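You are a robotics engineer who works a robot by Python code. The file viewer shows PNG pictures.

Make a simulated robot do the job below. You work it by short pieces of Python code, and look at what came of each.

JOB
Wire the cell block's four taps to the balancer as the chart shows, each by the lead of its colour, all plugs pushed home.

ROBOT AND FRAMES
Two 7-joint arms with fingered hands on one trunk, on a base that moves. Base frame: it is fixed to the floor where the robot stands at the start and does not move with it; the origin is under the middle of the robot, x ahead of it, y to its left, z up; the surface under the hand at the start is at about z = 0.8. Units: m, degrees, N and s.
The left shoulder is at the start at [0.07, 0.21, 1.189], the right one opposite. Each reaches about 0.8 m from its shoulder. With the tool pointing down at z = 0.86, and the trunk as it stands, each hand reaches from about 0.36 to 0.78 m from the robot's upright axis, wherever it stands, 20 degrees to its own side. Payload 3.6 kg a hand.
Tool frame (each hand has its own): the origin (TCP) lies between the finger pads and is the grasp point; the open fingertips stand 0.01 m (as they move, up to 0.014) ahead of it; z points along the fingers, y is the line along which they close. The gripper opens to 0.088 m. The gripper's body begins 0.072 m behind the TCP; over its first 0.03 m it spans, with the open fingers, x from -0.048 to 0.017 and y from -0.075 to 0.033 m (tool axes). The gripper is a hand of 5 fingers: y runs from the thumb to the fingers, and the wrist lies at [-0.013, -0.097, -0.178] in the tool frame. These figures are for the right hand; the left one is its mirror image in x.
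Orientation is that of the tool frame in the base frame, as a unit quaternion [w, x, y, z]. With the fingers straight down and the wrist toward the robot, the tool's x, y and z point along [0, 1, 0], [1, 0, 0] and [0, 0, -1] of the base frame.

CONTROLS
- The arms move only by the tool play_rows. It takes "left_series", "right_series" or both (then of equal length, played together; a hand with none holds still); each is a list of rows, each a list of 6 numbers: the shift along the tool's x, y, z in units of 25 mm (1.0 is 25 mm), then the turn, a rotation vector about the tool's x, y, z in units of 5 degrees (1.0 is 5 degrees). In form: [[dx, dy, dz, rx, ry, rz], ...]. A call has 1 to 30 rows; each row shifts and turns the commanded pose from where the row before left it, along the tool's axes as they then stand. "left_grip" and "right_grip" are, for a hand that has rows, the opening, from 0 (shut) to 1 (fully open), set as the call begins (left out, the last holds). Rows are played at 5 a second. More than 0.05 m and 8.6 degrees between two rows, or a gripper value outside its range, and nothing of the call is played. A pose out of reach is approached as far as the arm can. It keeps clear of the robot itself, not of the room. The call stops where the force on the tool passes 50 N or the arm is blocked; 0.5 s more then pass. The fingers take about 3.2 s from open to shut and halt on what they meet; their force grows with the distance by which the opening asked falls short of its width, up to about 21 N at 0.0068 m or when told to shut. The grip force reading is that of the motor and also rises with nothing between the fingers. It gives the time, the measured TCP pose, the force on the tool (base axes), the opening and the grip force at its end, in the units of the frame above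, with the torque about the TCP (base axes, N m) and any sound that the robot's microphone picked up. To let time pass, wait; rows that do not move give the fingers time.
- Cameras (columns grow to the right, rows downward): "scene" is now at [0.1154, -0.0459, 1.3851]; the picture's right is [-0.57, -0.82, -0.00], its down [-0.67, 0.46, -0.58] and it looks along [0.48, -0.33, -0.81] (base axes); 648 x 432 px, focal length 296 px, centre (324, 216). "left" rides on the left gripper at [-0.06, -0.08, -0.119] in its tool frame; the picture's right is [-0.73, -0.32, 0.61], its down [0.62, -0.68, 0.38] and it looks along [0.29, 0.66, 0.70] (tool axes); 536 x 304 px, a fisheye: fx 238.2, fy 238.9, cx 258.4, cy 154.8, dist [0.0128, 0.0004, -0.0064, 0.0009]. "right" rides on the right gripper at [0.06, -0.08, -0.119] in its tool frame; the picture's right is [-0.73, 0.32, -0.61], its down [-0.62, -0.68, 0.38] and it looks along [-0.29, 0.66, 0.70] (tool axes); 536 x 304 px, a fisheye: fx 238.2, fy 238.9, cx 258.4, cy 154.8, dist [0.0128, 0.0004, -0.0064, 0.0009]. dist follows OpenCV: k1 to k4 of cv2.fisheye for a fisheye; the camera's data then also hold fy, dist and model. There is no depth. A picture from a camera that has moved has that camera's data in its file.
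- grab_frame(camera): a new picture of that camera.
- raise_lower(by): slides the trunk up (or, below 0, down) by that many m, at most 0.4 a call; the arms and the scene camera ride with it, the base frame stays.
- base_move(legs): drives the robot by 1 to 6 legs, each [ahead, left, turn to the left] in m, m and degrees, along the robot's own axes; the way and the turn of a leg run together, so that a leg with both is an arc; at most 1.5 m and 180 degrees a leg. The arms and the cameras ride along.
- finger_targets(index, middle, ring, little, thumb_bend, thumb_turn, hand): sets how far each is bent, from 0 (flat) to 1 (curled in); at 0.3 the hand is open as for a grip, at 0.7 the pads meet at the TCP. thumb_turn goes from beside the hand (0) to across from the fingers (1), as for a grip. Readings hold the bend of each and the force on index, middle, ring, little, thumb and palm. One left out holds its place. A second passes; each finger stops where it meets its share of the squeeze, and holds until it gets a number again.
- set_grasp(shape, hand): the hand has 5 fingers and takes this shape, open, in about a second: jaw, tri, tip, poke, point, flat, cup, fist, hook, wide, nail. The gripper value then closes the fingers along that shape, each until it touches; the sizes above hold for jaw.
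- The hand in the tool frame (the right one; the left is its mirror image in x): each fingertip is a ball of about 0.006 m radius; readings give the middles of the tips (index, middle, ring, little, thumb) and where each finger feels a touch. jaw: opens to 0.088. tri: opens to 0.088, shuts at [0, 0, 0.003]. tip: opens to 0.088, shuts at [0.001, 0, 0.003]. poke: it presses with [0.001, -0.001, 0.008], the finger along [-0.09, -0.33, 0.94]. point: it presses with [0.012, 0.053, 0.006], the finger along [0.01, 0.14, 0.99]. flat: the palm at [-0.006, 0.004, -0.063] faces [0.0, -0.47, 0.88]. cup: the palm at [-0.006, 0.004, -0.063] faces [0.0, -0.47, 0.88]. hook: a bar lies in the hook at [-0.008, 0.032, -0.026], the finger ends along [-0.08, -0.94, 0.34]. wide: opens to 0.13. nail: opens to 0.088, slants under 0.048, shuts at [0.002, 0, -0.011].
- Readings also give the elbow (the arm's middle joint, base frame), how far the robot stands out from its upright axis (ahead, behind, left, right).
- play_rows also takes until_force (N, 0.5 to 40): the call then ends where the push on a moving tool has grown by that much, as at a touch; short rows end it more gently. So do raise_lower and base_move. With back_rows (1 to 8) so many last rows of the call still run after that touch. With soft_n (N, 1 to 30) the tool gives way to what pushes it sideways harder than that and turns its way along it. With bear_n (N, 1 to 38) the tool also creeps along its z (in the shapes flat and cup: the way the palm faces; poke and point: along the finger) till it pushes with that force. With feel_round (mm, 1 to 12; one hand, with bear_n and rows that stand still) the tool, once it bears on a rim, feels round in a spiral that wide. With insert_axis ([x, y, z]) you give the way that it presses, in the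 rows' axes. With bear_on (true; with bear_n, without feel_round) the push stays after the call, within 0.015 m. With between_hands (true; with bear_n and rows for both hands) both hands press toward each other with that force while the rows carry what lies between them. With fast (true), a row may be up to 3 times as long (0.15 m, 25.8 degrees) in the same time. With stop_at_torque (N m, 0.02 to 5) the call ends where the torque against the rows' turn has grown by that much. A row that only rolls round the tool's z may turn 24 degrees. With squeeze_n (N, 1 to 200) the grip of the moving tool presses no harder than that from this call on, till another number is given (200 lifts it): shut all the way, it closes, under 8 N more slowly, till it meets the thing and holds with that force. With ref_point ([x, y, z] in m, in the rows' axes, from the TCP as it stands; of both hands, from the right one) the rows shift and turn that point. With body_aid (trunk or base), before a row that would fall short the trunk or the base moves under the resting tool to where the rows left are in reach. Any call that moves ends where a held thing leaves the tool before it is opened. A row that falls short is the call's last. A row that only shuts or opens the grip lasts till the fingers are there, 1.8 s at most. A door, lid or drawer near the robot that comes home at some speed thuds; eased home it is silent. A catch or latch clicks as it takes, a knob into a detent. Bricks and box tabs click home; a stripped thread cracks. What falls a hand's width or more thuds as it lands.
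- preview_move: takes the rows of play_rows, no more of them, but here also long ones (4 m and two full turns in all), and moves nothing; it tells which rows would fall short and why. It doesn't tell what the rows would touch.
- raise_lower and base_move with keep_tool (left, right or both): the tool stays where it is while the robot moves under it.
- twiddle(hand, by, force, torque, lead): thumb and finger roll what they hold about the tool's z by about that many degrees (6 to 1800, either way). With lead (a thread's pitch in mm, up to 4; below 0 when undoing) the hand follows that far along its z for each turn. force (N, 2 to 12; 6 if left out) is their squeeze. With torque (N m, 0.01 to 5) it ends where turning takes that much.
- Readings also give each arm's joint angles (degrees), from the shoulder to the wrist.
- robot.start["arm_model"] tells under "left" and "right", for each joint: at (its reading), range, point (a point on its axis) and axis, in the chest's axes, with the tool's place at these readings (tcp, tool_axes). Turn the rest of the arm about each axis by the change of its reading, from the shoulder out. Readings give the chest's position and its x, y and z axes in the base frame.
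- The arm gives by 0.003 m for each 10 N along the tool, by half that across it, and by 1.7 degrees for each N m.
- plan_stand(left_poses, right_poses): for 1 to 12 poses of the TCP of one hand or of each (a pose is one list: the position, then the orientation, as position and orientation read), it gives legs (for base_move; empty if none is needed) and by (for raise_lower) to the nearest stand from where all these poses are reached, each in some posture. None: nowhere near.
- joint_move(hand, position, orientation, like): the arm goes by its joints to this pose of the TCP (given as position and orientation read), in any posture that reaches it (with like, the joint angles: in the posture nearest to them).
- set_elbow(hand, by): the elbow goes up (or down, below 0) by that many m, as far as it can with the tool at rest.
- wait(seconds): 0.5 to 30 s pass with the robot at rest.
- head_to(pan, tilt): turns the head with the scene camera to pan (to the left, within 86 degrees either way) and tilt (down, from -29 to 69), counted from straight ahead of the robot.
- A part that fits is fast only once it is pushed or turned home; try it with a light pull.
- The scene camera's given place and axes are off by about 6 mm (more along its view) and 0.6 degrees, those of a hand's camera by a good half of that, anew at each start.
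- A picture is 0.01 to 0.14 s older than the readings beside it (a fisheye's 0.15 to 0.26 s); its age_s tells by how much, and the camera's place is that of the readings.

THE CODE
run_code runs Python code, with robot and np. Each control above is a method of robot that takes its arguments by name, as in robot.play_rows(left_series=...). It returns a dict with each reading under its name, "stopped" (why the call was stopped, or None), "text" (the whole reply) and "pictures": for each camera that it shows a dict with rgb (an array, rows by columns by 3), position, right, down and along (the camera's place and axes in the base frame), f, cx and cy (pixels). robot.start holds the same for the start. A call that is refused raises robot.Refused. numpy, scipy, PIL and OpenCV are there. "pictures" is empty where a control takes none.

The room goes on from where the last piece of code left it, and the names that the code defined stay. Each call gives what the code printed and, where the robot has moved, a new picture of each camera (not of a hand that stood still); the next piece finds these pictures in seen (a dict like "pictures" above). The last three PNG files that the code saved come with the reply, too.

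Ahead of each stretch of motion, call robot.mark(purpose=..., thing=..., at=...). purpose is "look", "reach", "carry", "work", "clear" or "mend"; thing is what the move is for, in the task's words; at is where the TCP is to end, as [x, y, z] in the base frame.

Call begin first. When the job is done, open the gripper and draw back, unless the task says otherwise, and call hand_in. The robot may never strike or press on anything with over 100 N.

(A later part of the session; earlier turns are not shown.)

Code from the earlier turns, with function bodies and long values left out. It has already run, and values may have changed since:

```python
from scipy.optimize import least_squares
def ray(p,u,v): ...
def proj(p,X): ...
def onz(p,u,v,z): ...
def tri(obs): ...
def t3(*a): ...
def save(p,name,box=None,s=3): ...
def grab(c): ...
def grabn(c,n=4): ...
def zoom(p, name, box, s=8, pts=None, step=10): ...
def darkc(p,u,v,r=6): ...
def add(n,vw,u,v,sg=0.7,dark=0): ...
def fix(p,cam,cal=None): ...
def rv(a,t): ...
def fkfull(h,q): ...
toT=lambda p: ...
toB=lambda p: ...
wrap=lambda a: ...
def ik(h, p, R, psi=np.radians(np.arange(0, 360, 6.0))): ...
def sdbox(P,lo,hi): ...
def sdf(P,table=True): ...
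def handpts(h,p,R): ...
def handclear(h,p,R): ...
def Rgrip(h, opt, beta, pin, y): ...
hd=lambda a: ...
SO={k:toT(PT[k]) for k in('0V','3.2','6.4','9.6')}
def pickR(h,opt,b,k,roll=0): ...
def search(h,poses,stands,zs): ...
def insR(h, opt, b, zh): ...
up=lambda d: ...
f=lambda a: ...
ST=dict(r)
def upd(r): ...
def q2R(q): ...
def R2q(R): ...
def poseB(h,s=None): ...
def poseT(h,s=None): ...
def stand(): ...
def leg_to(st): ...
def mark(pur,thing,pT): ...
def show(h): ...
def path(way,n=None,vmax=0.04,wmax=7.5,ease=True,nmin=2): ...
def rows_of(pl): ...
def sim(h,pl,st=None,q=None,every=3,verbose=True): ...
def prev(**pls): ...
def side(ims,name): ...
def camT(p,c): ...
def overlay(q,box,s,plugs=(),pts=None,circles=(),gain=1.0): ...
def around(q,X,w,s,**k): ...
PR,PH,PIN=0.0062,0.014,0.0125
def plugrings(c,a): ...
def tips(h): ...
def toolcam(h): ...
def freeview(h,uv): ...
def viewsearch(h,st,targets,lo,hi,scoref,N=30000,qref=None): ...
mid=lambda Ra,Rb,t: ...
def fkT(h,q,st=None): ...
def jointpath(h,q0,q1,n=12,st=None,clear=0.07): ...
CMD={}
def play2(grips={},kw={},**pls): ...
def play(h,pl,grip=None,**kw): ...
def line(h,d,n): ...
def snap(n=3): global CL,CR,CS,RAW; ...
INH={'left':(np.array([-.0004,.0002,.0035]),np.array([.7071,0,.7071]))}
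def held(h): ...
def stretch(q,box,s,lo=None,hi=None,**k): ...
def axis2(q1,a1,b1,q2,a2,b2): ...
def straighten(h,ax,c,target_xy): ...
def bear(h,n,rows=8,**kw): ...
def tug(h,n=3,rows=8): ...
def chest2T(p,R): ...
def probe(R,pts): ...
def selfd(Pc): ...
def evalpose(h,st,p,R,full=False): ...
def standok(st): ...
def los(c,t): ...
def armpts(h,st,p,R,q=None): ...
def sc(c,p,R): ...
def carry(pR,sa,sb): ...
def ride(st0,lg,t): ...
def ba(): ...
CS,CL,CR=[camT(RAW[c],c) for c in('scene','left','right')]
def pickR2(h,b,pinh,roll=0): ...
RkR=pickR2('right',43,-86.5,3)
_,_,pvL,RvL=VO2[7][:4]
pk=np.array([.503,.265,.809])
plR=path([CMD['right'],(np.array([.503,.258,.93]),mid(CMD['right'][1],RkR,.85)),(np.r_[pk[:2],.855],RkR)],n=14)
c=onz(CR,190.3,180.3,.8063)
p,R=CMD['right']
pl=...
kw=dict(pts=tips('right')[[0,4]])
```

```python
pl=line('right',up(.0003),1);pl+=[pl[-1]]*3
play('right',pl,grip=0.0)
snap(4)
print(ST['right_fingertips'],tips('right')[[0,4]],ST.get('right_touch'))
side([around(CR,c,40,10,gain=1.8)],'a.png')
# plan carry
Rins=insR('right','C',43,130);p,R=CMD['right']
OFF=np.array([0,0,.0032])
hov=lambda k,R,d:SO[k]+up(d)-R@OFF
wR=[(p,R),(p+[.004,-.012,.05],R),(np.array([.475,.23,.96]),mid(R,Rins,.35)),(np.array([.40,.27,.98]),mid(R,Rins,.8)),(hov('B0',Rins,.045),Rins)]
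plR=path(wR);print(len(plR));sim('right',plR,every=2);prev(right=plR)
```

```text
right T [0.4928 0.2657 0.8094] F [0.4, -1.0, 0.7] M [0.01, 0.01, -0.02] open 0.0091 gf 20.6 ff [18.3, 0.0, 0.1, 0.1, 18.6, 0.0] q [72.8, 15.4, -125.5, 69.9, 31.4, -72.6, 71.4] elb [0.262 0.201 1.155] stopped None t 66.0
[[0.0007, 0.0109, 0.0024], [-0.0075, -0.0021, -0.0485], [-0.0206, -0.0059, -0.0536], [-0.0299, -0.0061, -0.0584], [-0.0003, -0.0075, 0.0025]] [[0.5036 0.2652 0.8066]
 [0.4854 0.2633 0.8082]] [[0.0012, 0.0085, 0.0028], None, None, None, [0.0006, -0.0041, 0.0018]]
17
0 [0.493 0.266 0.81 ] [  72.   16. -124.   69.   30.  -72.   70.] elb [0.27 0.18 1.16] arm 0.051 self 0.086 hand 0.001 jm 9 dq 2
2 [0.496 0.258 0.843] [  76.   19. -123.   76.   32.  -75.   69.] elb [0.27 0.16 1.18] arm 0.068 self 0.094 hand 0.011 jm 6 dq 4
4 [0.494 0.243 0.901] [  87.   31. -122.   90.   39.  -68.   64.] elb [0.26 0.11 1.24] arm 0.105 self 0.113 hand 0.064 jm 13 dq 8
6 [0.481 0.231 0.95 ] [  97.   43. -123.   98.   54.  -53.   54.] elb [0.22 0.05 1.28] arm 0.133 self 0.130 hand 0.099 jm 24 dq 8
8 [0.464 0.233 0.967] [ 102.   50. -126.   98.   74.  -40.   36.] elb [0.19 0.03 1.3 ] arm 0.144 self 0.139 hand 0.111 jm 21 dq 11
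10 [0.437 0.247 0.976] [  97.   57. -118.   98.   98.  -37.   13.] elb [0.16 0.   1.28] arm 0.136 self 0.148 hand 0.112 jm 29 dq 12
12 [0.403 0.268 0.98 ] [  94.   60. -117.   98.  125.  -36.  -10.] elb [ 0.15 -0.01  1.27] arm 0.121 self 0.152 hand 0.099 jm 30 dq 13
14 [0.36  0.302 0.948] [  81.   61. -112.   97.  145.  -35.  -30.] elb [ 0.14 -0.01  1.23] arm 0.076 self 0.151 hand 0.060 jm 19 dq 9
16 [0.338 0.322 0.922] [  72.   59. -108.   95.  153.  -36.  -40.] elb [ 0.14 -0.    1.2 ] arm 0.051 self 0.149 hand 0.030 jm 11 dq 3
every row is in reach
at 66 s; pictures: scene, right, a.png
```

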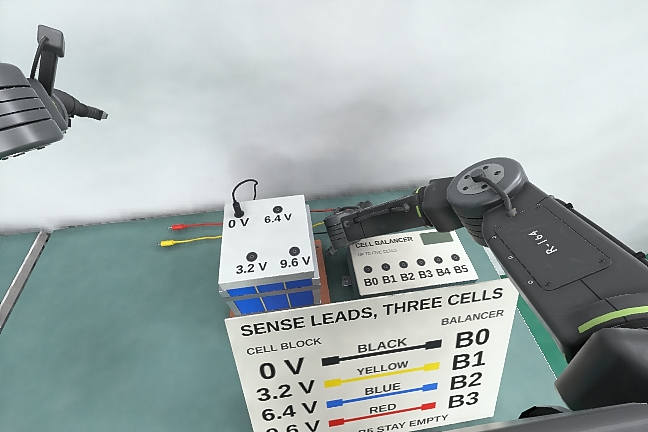

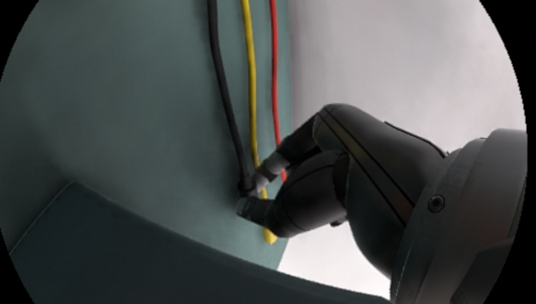

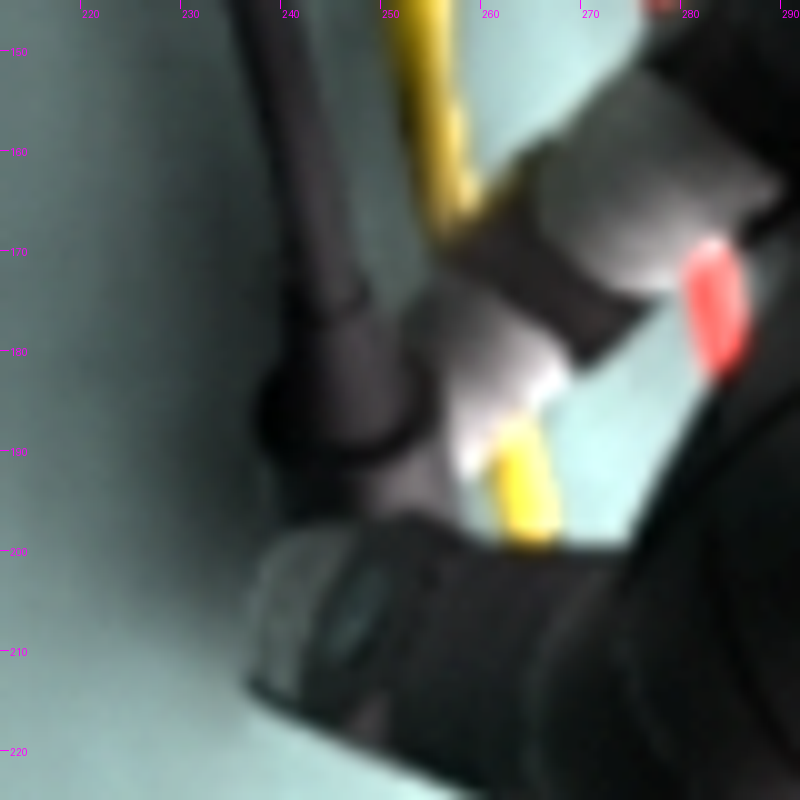

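```python
def armdist(plL,plR):
    m=[]
    for a,b in zip(plL,plR):
        try:
            A,ra=armpts('left',stand(),*a);B,rb=armpts('right',stand(),*b)
            m.append((np.linalg.norm(A[:,None]-B[None],axis=2)-ra[:,None]-rb[None]).min())
        except Exception: pass
    return round(float(min(m)),3)
b=np.radians(43);aR=np.array([-np.cos(b),0,np.sin(b)]);INH['right']=(np.array([.001,.002,.0023])+.002*aR,aR)
def hov(h,k,R,gap): return SO[k]+up(gap+PIN+PH)-R@INH[h][0]
wR[-1]=(hov('right','B0',Rins,.014),Rins)
plR=path(wR,n=20);plL=path([CMD['left'],(np.array([.38,.56,1.18]),mid(CMD['left'][1],RvL,.65)),(pvL,RvL)],n=20)
print(armdist(plL,plR))
if prev(left=plL,right=plR) and armdist(plL,plR)>.03:
    mark('carry','black lead to B0',wR[-1][0])
    play2(left=plL,right=plR)
    snap(6);print(ST['right_fingertips'],ST.get('right_touch'))
    kw=dict(plugs=[held('right')],circles=[(SO[k],.0085) for k in('B0','B1')]);X=SO['B0']+up(.025)
    side([around(CS,X,20,16,**kw),around(CL,X,32,10,**kw),around(CR,X,40,8,**kw)],'a.png')
    side([around(CS,X,20,16),around(CL,X,32,10),around(CR,X,40,8,gain=1.4)],'b.png')
```

```text
0.139
every row is in reach
left T [0.3365 0.4361 1.0747] F [-0.1, -0.2, 0.1] M [0.01, 0.01, 0.0] open 0.0265 gf 0.0 ff [0.1, 0.1, 0.0, 0.0, 0.1, 0.0] q [115.8, 31.7, -127.2, 130.4, 17.1, -25.7, 77.7] elb [0.238 0.82  1.363] stopped None t 71.4
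right T [0.3349 0.321  0.9179] F [0.1, 0.6, 0.8] M [-0.03, -0.01, -0.01] open 0.0091 gf 20.9 ff [17.9, 0.1, 0.0, 0.0, 18.0, 0.0] q [60.6, 60.1, -93.5, 96.3, 140.4, -37.4, -31.4] elb [0.138 0.008 1.171] stopped None t 71.4
[[0.0007, 0.0109, 0.0024], [-0.0069, -0.002, -0.0495], [-0.0212, -0.0042, -0.0551], [-0.0309, -0.0047, -0.0584], [0.0014, -0.0082, 0.0019]] [[0.0015, 0.0076, 0.0022], None, None, None, [0.0012, -0.0044, 0.0024]]
at 71 s; pictures: scene, right, left, a.png, b.png
```

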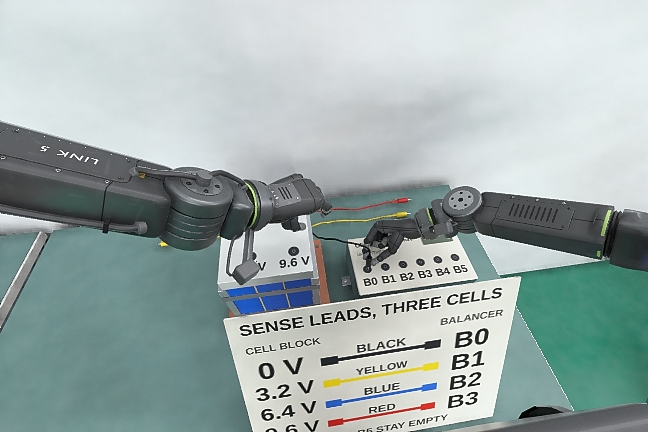

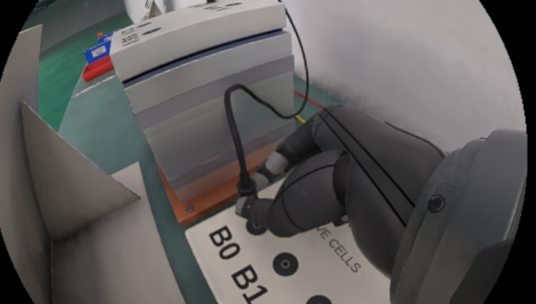

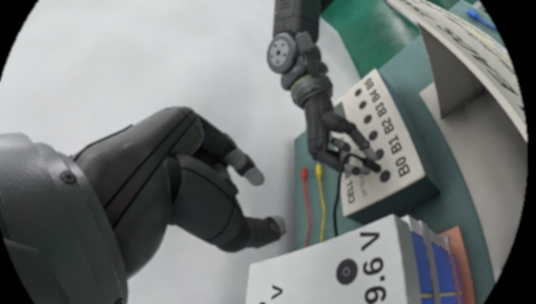

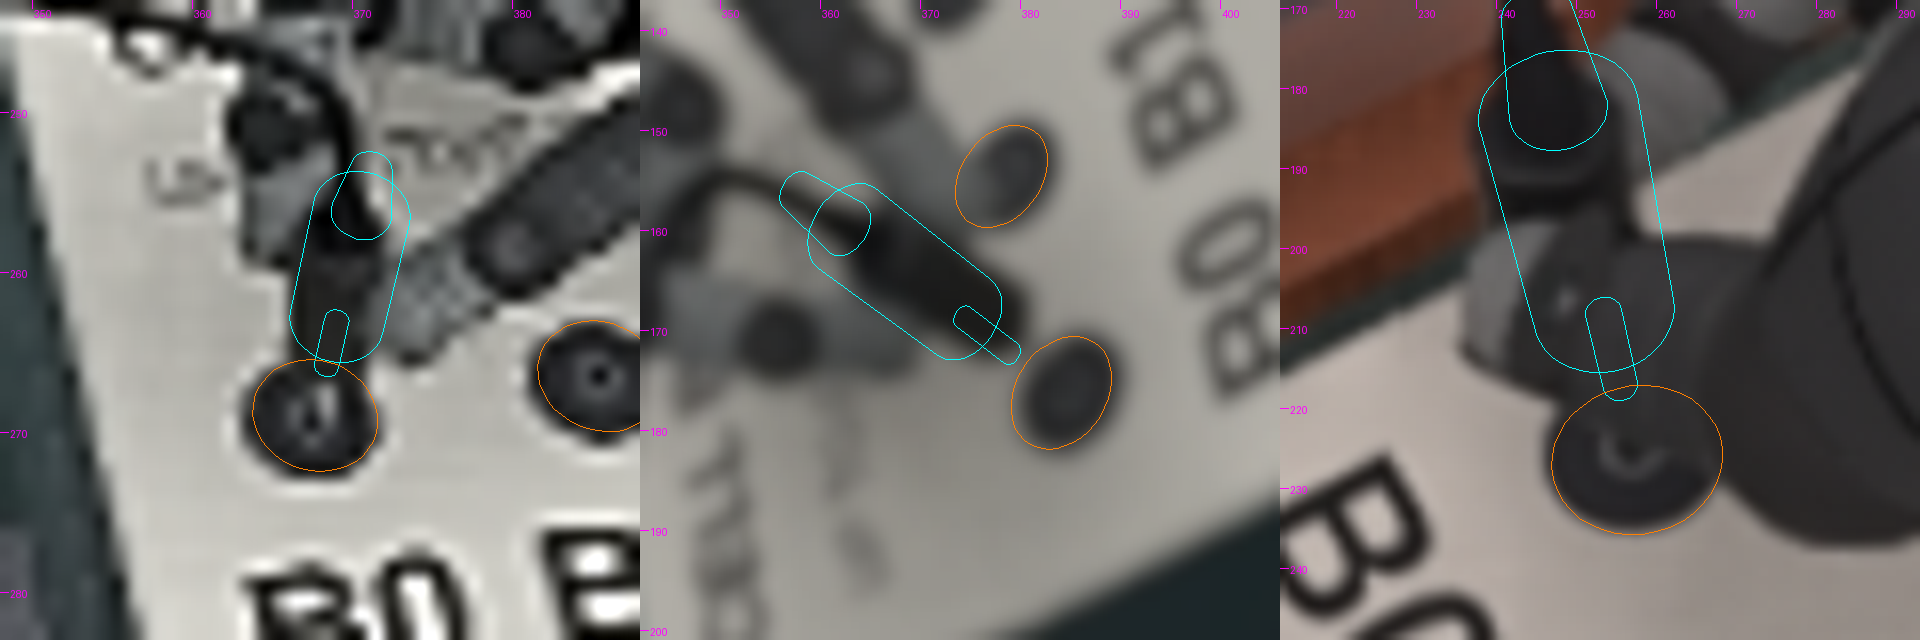

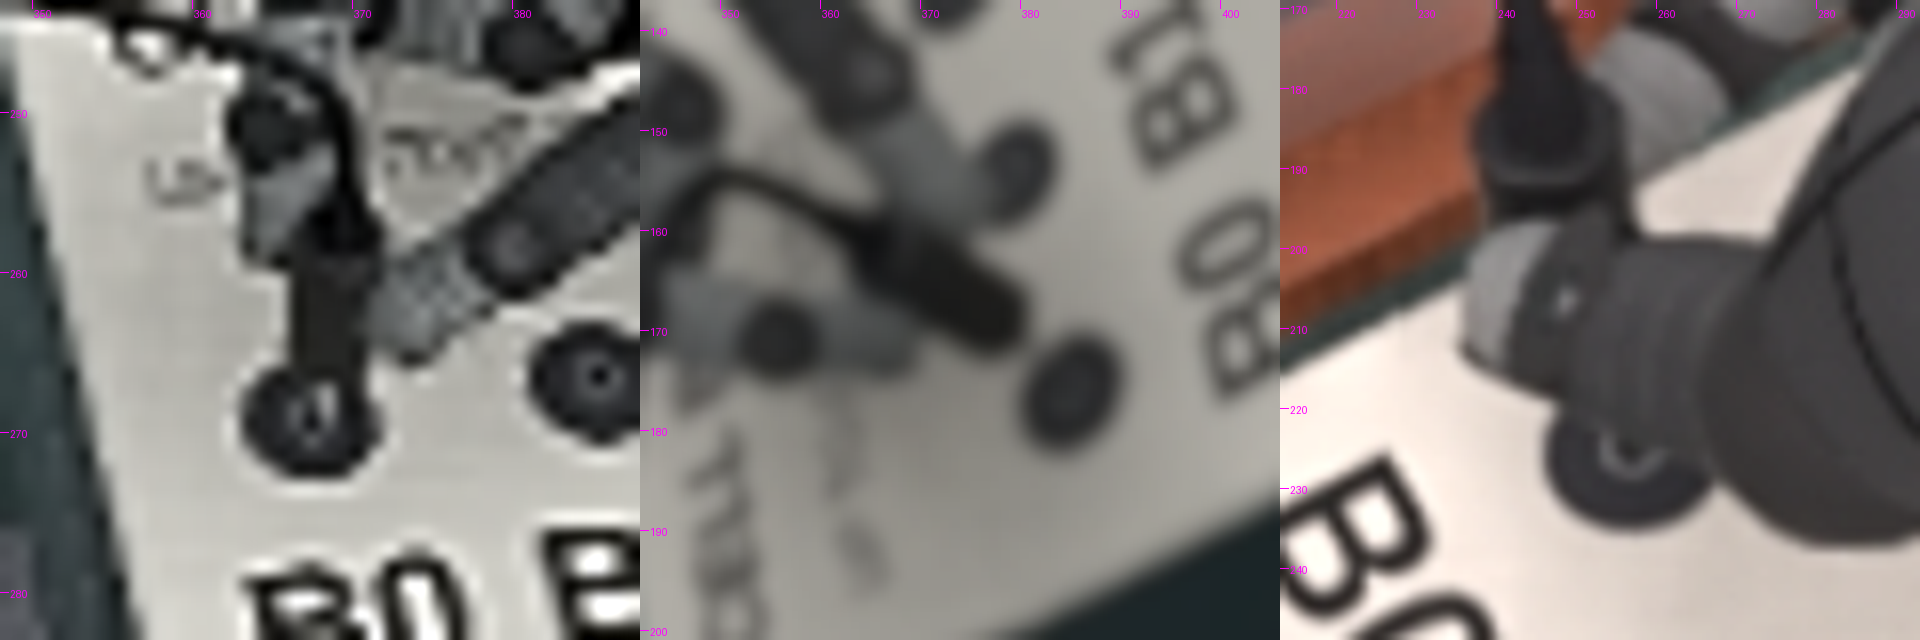

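```python
PR=0.006
def anchor(q,X,uv):
    o,d=ray(q,*uv);q=dict(q);q['position']=o+(X-o)-d*((X-o)@d);return q
def fitplug(obs,c0,sock):
    def f(x):
        c=x[:3];a=np.r_[x[3:],-np.sqrt(1-x[3]**2-x[4]**2)];r=[]
        for q,s,u,v,sg in obs:
            A,B=proj(q,np.array([c-.02*a,c+.02*a]));t=(B-A)/np.linalg.norm(B-A);n=np.array([-t[1],t[0]])
            r.append((np.array([u,v])-A)@n/sg)
            if s is not None: r.append((np.array([u,v])-proj(q,c+s*a))@t/(2.5*sg))
        return np.r_[r,(c-c0)/.02]
    s=least_squares(f,np.r_[c0,0,0],x_scale=[.001]*3+[.05]*2);c=s.x[:3];a=np.r_[s.x[3:],-np.sqrt(1-s.x[3:]@s.x[3:])]
    C=np.linalg.inv(s.jac.T@s.jac);J=np.zeros((2,5));J[0,0]=J[1,1]=1;J[0,3]=J[1,4]=PH+PIN
    print('res',s.fun.round(1));print('centre-sock mm',((c-sock)*1e3).round(1),'axis',a.round(3),'tilt %.1f'%np.degrees(np.arccos(-a[2])),'tip-sock mm',((c+a*(PH+PIN)-sock)*1e3).round(1),'sd',(np.sqrt(np.diag(J@C@J.T))*1e3).round(1))
    return c,a
S=SO['B0']
qs,ql,qr=anchor(CS,S,(367.45,269.3)),anchor(CL,S,(385.1,176.5)),anchor(CR,S,(256.9,225.0))
c,a=fitplug([(qs,None,368.65,262.5,.3),(qs,None,368.5,265.5,.3),(qs,PH+PIN,368.55,269.2,.3),(qs,-PH,369.4,258.3,.4),(qs,None,369.55,253.9,.4),
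 (ql,PH,376.9,168.5,.3),(ql,-PH,365.2,161.3,.5),(ql,None,358,157.3,.4),(qr,-PH,246.5,184.2,.3),(qr,None,244.0,171.5,.4),(qr,None,247.9,195.2,.5)],held('right')[0],S)
kw=dict(plugs=[(c,a)],circles=[(S,.009)])
side([around(qs,X,20,16,**kw),around(ql,X,32,10,**kw),around(qr,X,40,8,gain=1.4,**kw)],'a.png')
```

```text
res [ 1.3  0.9 -0.4  1.3  0.1  0.5  0.7 -0.4 -1.9 -0.6 -0.7 -0.2 -0.7  0.7  0.4  0.4 -0.1  0.  -0.2]
centre-sock mm [-1.2  0.7 36.9] axis [-0.065 -0.047 -0.997] tilt 4.6 tip-sock mm [-2.9 -0.5 10.5] sd [0.5 0.5]
at 71 s; pictures: a.png
```

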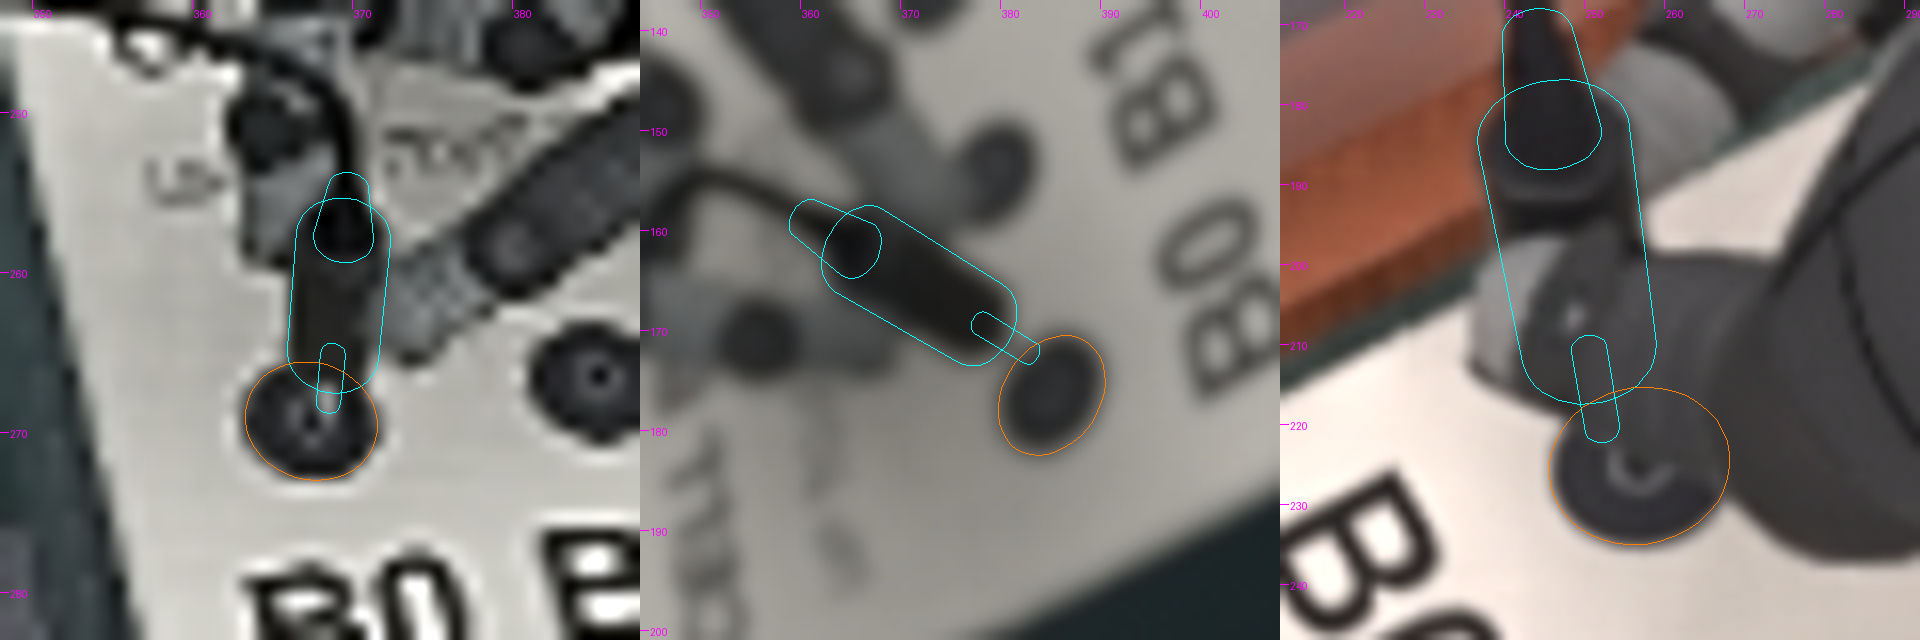

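```python
def setinh(h,c,a):
    p,R=CMD[h];INH[h]=(R.T@(c-p),R.T@a)
setinh('right',c,a);print(INH['right'])
p1,R1_=straighten('right',a,c,S)
play('right',path([CMD['right'],(p1-up(.007),R1_)],n=3))
snap(6);print(ST['right_fingertips'],ST.get('right_touch'))
def views(X,kw={},qq=None,g=(1.2,1.2,1.6)):
    qs,ql,qr=qq or (CS,CL,CR)
    return [around(qs,X,16,20,gain=g[0],**kw),around(ql,X,20,16,gain=g[1],**kw),around(qr,X,32,10,gain=g[2],**kw)]
X=S+up(.02)
side(views(X),'a.png');side(views(X,dict(plugs=[held('right')],circles=[(SO[k],.009) for k in('B0','B1')])),'b.png')
for q,rr in((CS,6),(CL,7),(CR,16)): print([ (np.array(darkc(q,*proj(q,SO[k]),rr))-proj(q,SO[k])).round(2) for k in('B1','B2')],proj(q,S))
```

```text
(array([-0.0022,  0.0015,  0.0071]), array([-0.7251, -0.0797,  0.684 ]))
right T [0.3378 0.3192 0.9119] F [0.5, 1.1, -0.2] M [0.03, 0.04, 0.0] open 0.0091 gf 20.8 ff [17.9, 0.0, 0.1, 0.1, 18.0, 0.1] q [55.9, 60.3, -89.5, 95.0, 144.1, -37.2, -39.5] elb [0.127 0.006 1.159] stopped None t 72.5
[[0.0007, 0.0109, 0.0024], [-0.0069, -0.002, -0.0495], [-0.0212, -0.0042, -0.0551], [-0.0309, -0.0047, -0.0584], [0.0014, -0.0082, 0.0019]] [[0.0015, 0.0089, 0.0035], None, None, None, [0.0011, -0.0034, 0.0024]]
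[array([-0.48,  0.07]), array([-0.16,  0.48])] [367.6778 268.9388]
[array([-0.1,  0.2]), array([0.09, 0.09])] [384.0866 176.2161]
[array([-1.68, -0.84]), array([-2.66,  2.16])] [253.3518 225.4661]
at 73 s; pictures: scene, right, a.png, b.png
```

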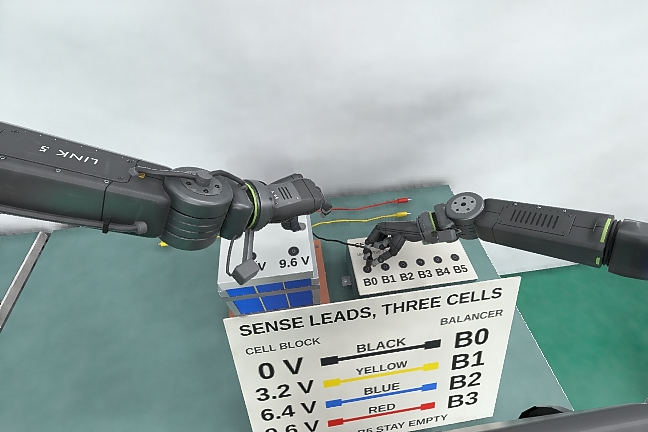

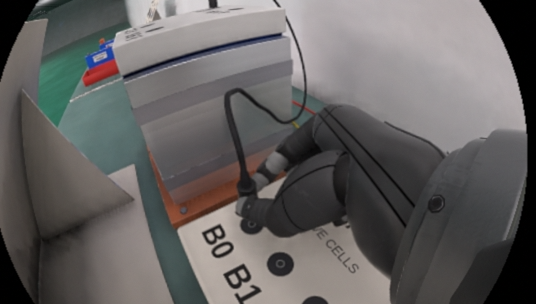

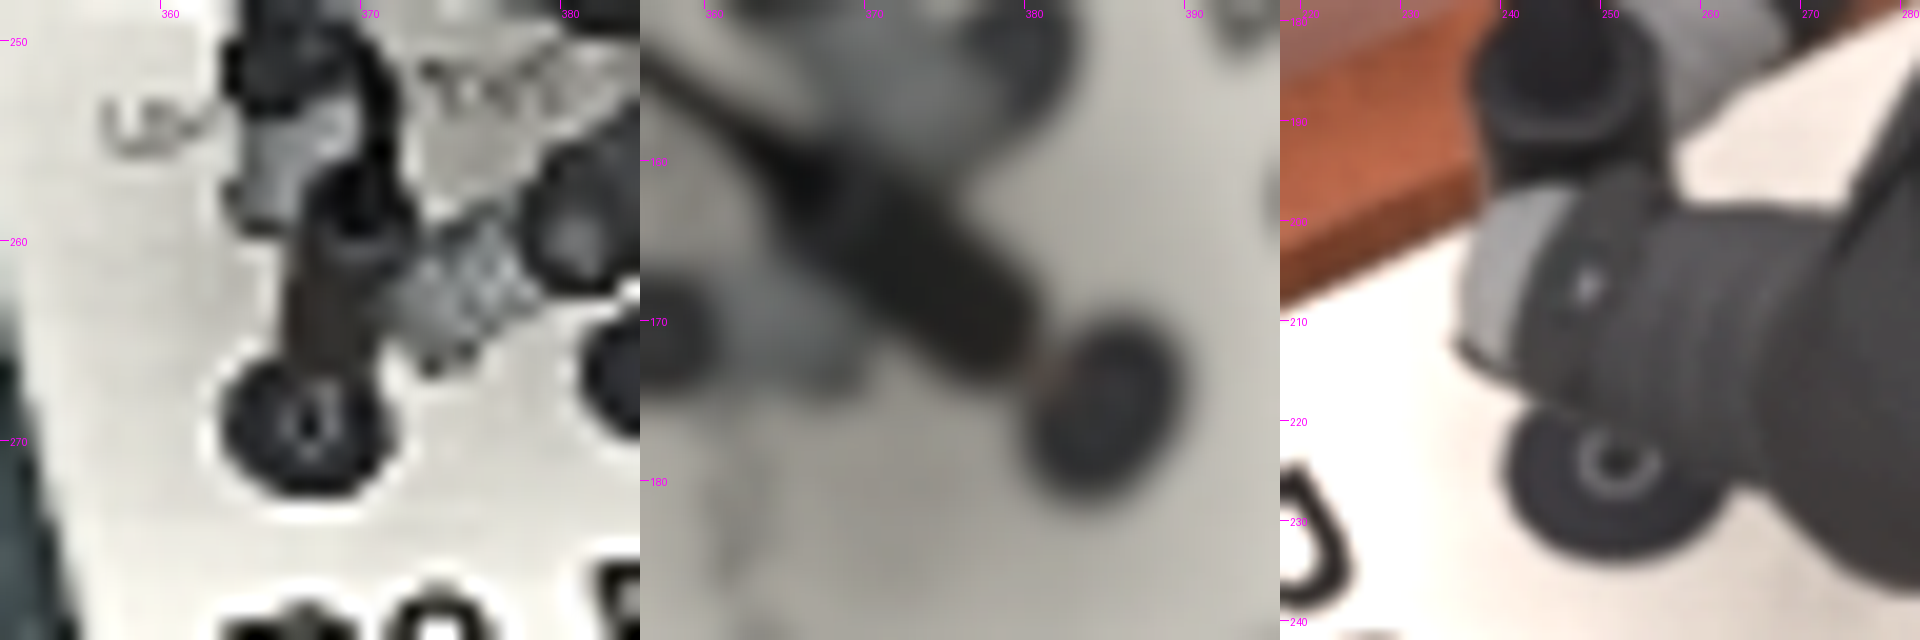

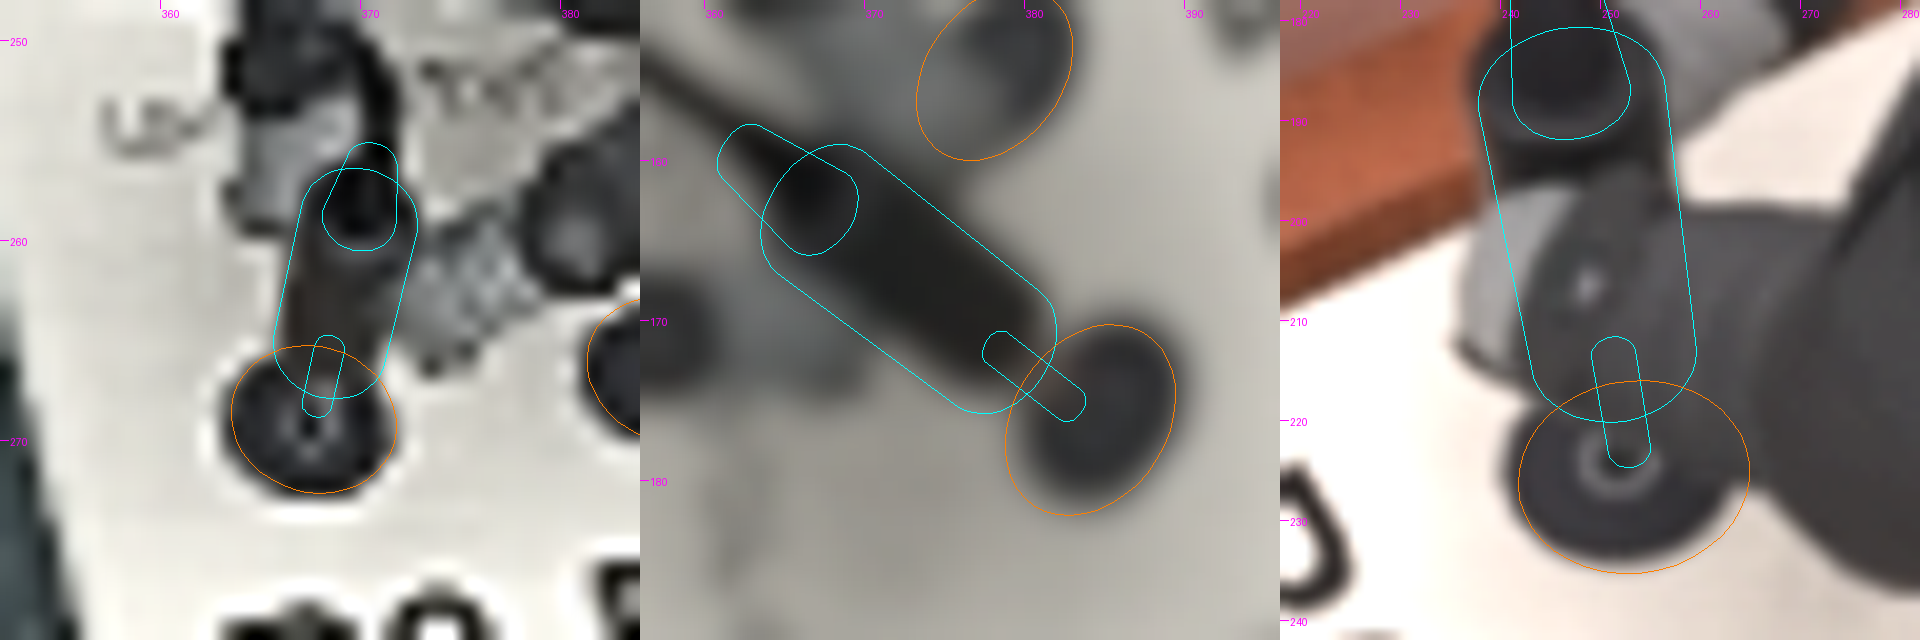

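```python
qs,ql,qr=anchor(CS,S,(367.4,269.4)),anchor(CL,S,(384.9,175.75)),anchor(CR,S,(251.8,224.6))
c,a=fitplug([(qs,None,368.6,265.0,.3),(qs,None,368.4,267.75,.4),(qs,-PH,369.9,259.1,.3),(qs,None,370.9,255,.4),
 (ql,PH,377.4,170.1,.3),(ql,-PH,367.4,162.8,.4),(ql,None,361,157.8,.4),(qr,-PH,246.5,184.4,.3),(qr,None,244.0,171.5,.4),(qr,None,248.15,196.5,.4)],held('right')[0],S)
side(views(X,dict(plugs=[(c,a)],circles=[(S,.009)]),(qs,ql,qr)),'b.png')
```

```text
res [ 0.3 -0.6 -0.2  0.6 -0.7  0.2 -0.8  0.5  0.8  0.1 -0.5 -0.1  0.2  0.7  0.  -0.   0.1]
centre-sock mm [ 0.7 -0.8 31.7] axis [ 0.    -0.019 -1.   ] tilt 1.1 tip-sock mm [ 0.7 -1.3  5.2] sd [0.5 0.6]
at 73 s; pictures: b.png
```

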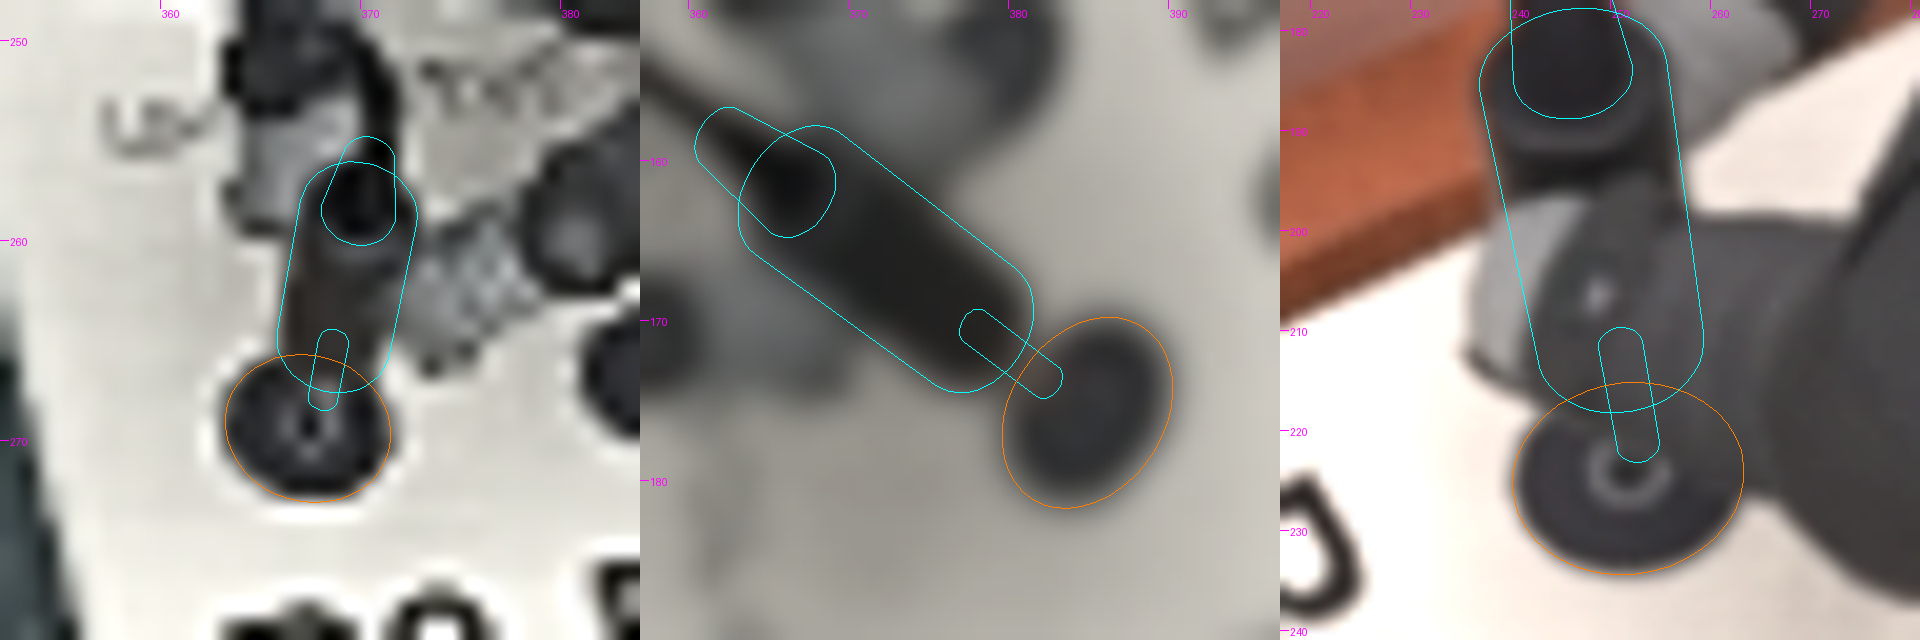

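```python
setinh('right',c,a)
mark('work','black plug into B0',CMD['right'][0]-up(.017))
play('right',line('right',[-.0006,.0014,-.003],2))
C2=camT(grabn('right',3),'right')
r=bear('right',3,8);print(r.get('right_mean force'))
snap(4);print(held('right')[0]-S)
side(views(X),'a.png');around(C2,X,32,14,gain=1.8).save('b.png')
```

```text
right T [0.3366 0.3212 0.9079] F [0.0, 0.7, 0.0] M [0.01, -0.02, -0.02] open 0.0091 gf 21.4 ff [17.9, 0.0, 0.1, 0.1, 18.1, 0.0] q [55.4, 59.9, -89.3, 94.7, 144.2, -37.0, -39.8] elb [0.127 0.006 1.158] stopped None t 73.3
right T [0.3377 0.3212 0.9036] F [-0.2, 0.0, 1.7] M [0.0, -0.02, -0.02] open 0.0092 gf 21.3 ff [18.1, 0.0, 0.0, 0.0, 18.4, 0.0] q [54.6, 59.4, -88.9, 93.8, 144.4, -37.2, -40.6] elb [0.13  0.007 1.154] stopped None t 75.3
[-0.13, -0.26, 0.42]
[0.0007 0.0004 0.0238]
at 75 s; pictures: scene, right, a.png, b.png
```

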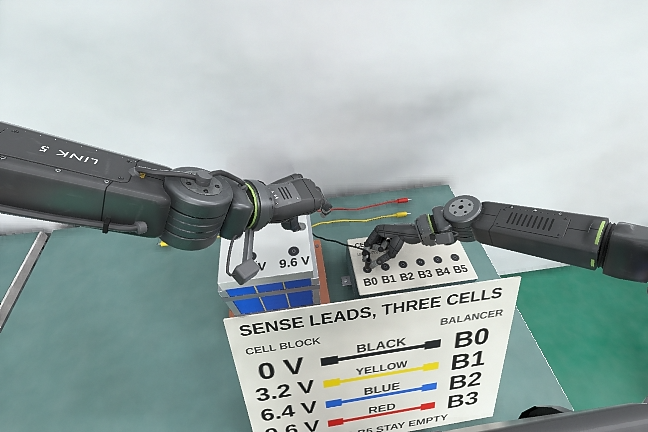

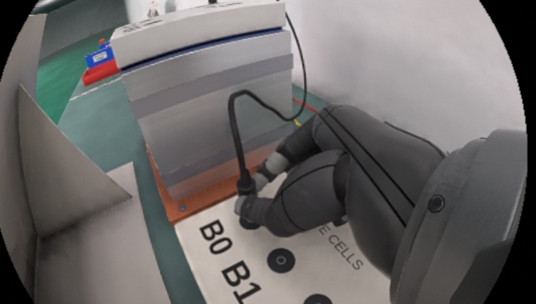

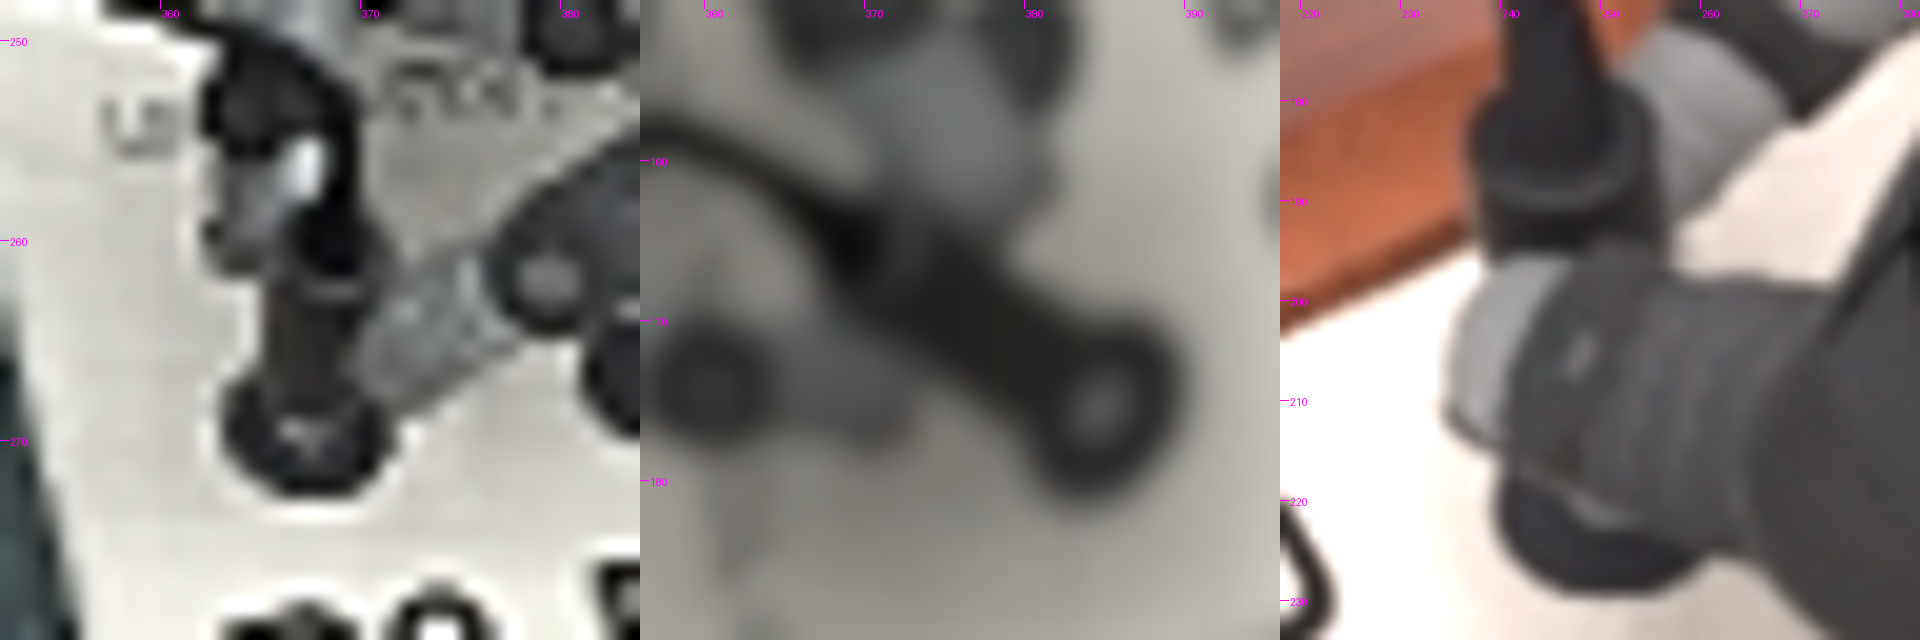

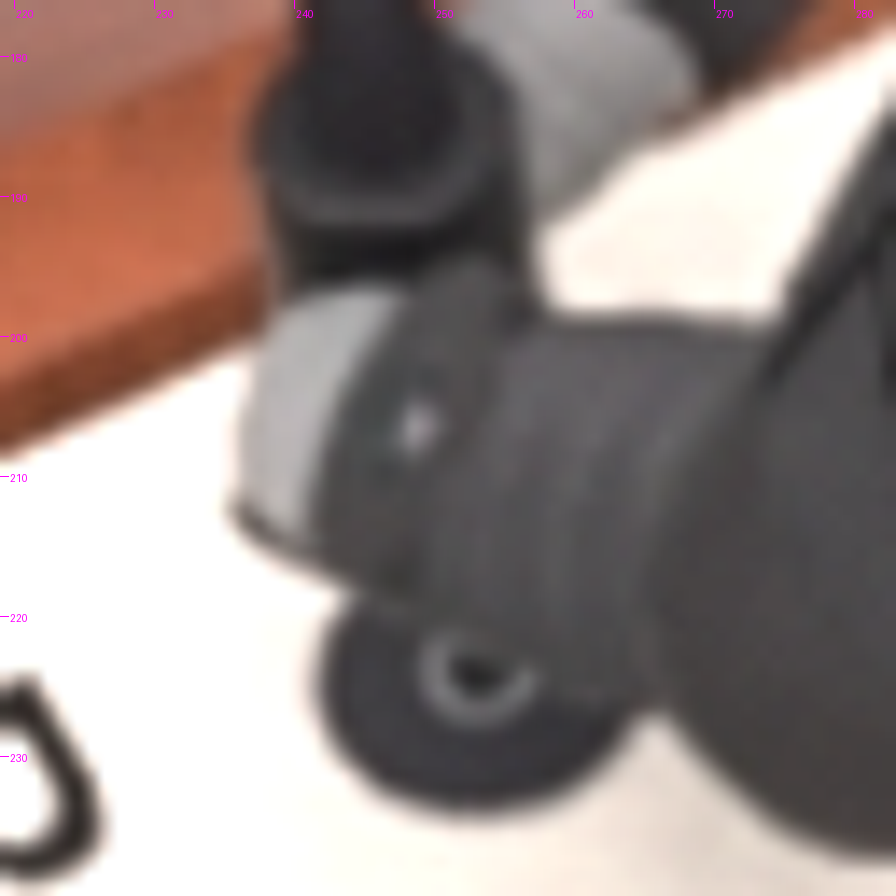

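```python
qs,ql,qr=anchor(CS,S,(367.4,269.4)),anchor(CL,S,(384.8,175.75)),anchor(CR,S,(251.2,219.6))
c,a=fitplug([(qs,None,367.6,265.5,.3),(qs,-PH,368.75,260.7,.3),
 (ql,None,376,170.6,.4),(ql,-PH,370.06,165.9,.4),(ql,None,364.1,161.9,.4),(qr,-PH,246.2,183.4,.3),(qr,None,244.3,171,.4),(qr,None,247.7,195,.4)],held('right')[0],S)
side(views(X,dict(plugs=[(c,a)],circles=[(S,.009)]),(qs,ql,qr)),'b.png')
```

```text
res [-0.1 -0.7  0.2  0.6 -0.2 -0.2  0.4 -0.2  0.   0.2  0.3  0.   0.  -0. ]
centre-sock mm [ 1.   1.2 23.4] axis [-0.02  -0.002 -1.   ] tilt 1.1 tip-sock mm [ 0.5  1.1 -3.1] sd [0.6 0.9]
at 75 s; pictures: b.png
```

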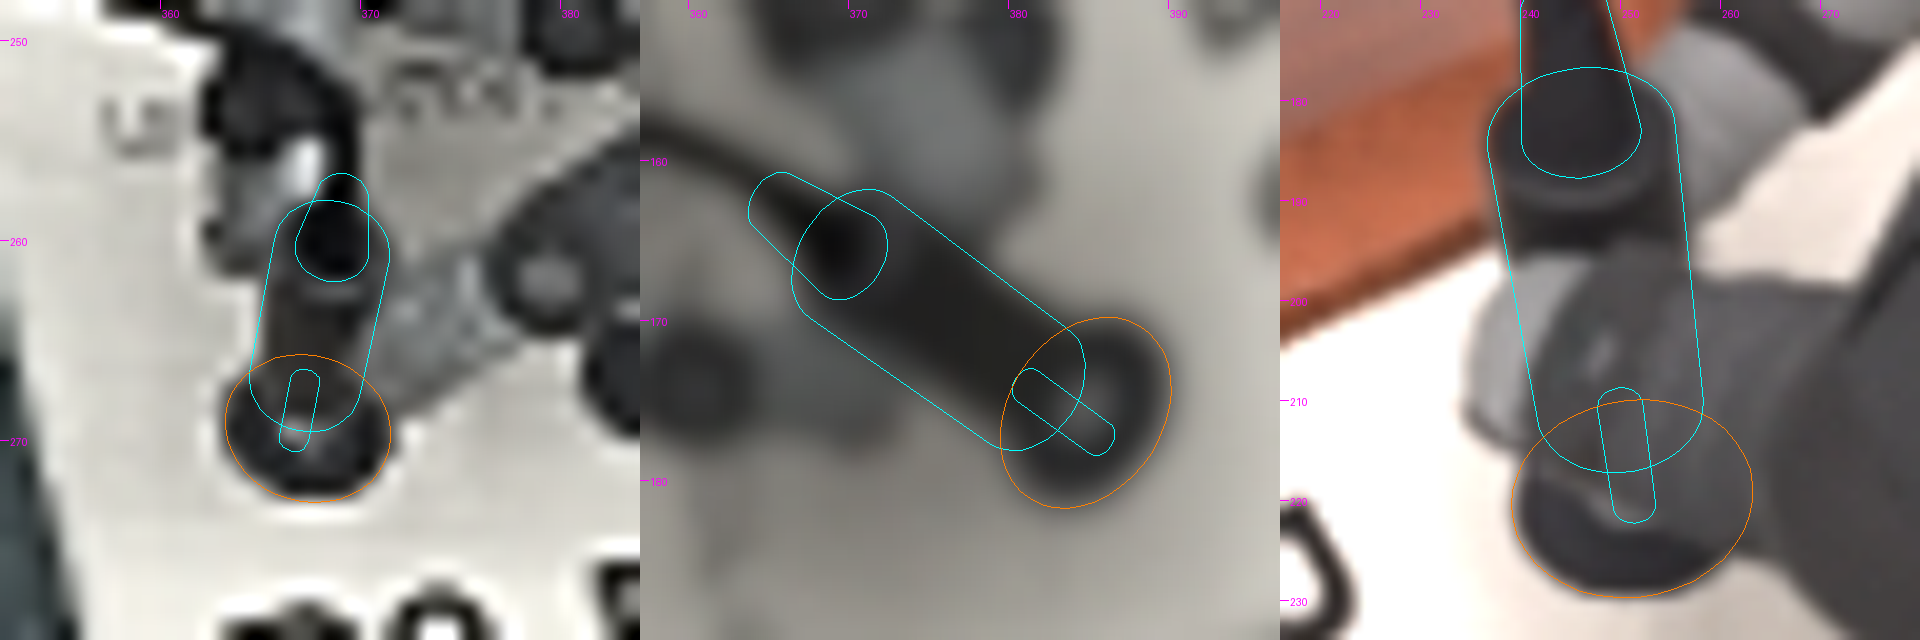

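```python
def home(h,name):
    z0=poseT(h)[0][2]
    mark('work',name,CMD[h][0]-up(.01))
    r=bear(h,8,5);dz=z0-poseT(h)[0][2];print('sank',round(dz,4))
    if dz<0.002: return False
    r=bear(h,18,10);print('sank',round(z0-poseT(h)[0][2],4))
    if 'snap' not in r['text']: return False
    mark('work','light pull: '+name,CMD[h][0]+up(.003))
    tug(h,2.5,7);print('net',round(z0-poseT(h)[0][2],4));return True
print(home('right','black plug into B0'))
snap(4);side(views(X),'a.png')
```

```text
right T [0.3379 0.3211 0.8999] F [0.8, 0.7, 2.1] M [-0.01, 0.0, 0.01] open 0.0092 gf 21.0 ff [18.6, 0.1, 0.0, 0.0, 19.0, 0.1] q [54.0, 59.0, -88.7, 93.1, 144.6, -37.3, -41.2] elb [0.128 0.012 1.155] stopped None t 76.7
sank 0.0037
right T [0.3373 0.3202 0.8917] F [-0.7, -1.6, 15.0] M [0.04, 0.01, 0.02] open 0.0097 gf 20.2 ff [19.0, 0.0, 0.1, 0.0, 21.4, 0.1] q [52.4, 57.9, -87.7, 91.0, 145.2, -38.0, -42.9] elb [0.131 0.013 1.143] stopped None t 78.9
['heard: snap']
sank 0.0119
right T [0.3368 0.321  0.8973] F [-2.4, -1.0, -4.7] M [-0.06, 0.05, -0.01] open 0.0085 gf 20.6 ff [17.2, 0.1, 0.1, 0.1, 19.3, 0.1] q [53.1, 58.7, -88.0, 92.7, 143.9, -37.5, -41.0] elb [0.131 0.011 1.15 ] stopped None t 80.5
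net 0.0063
True
at 81 s; pictures: scene, right, a.png
```

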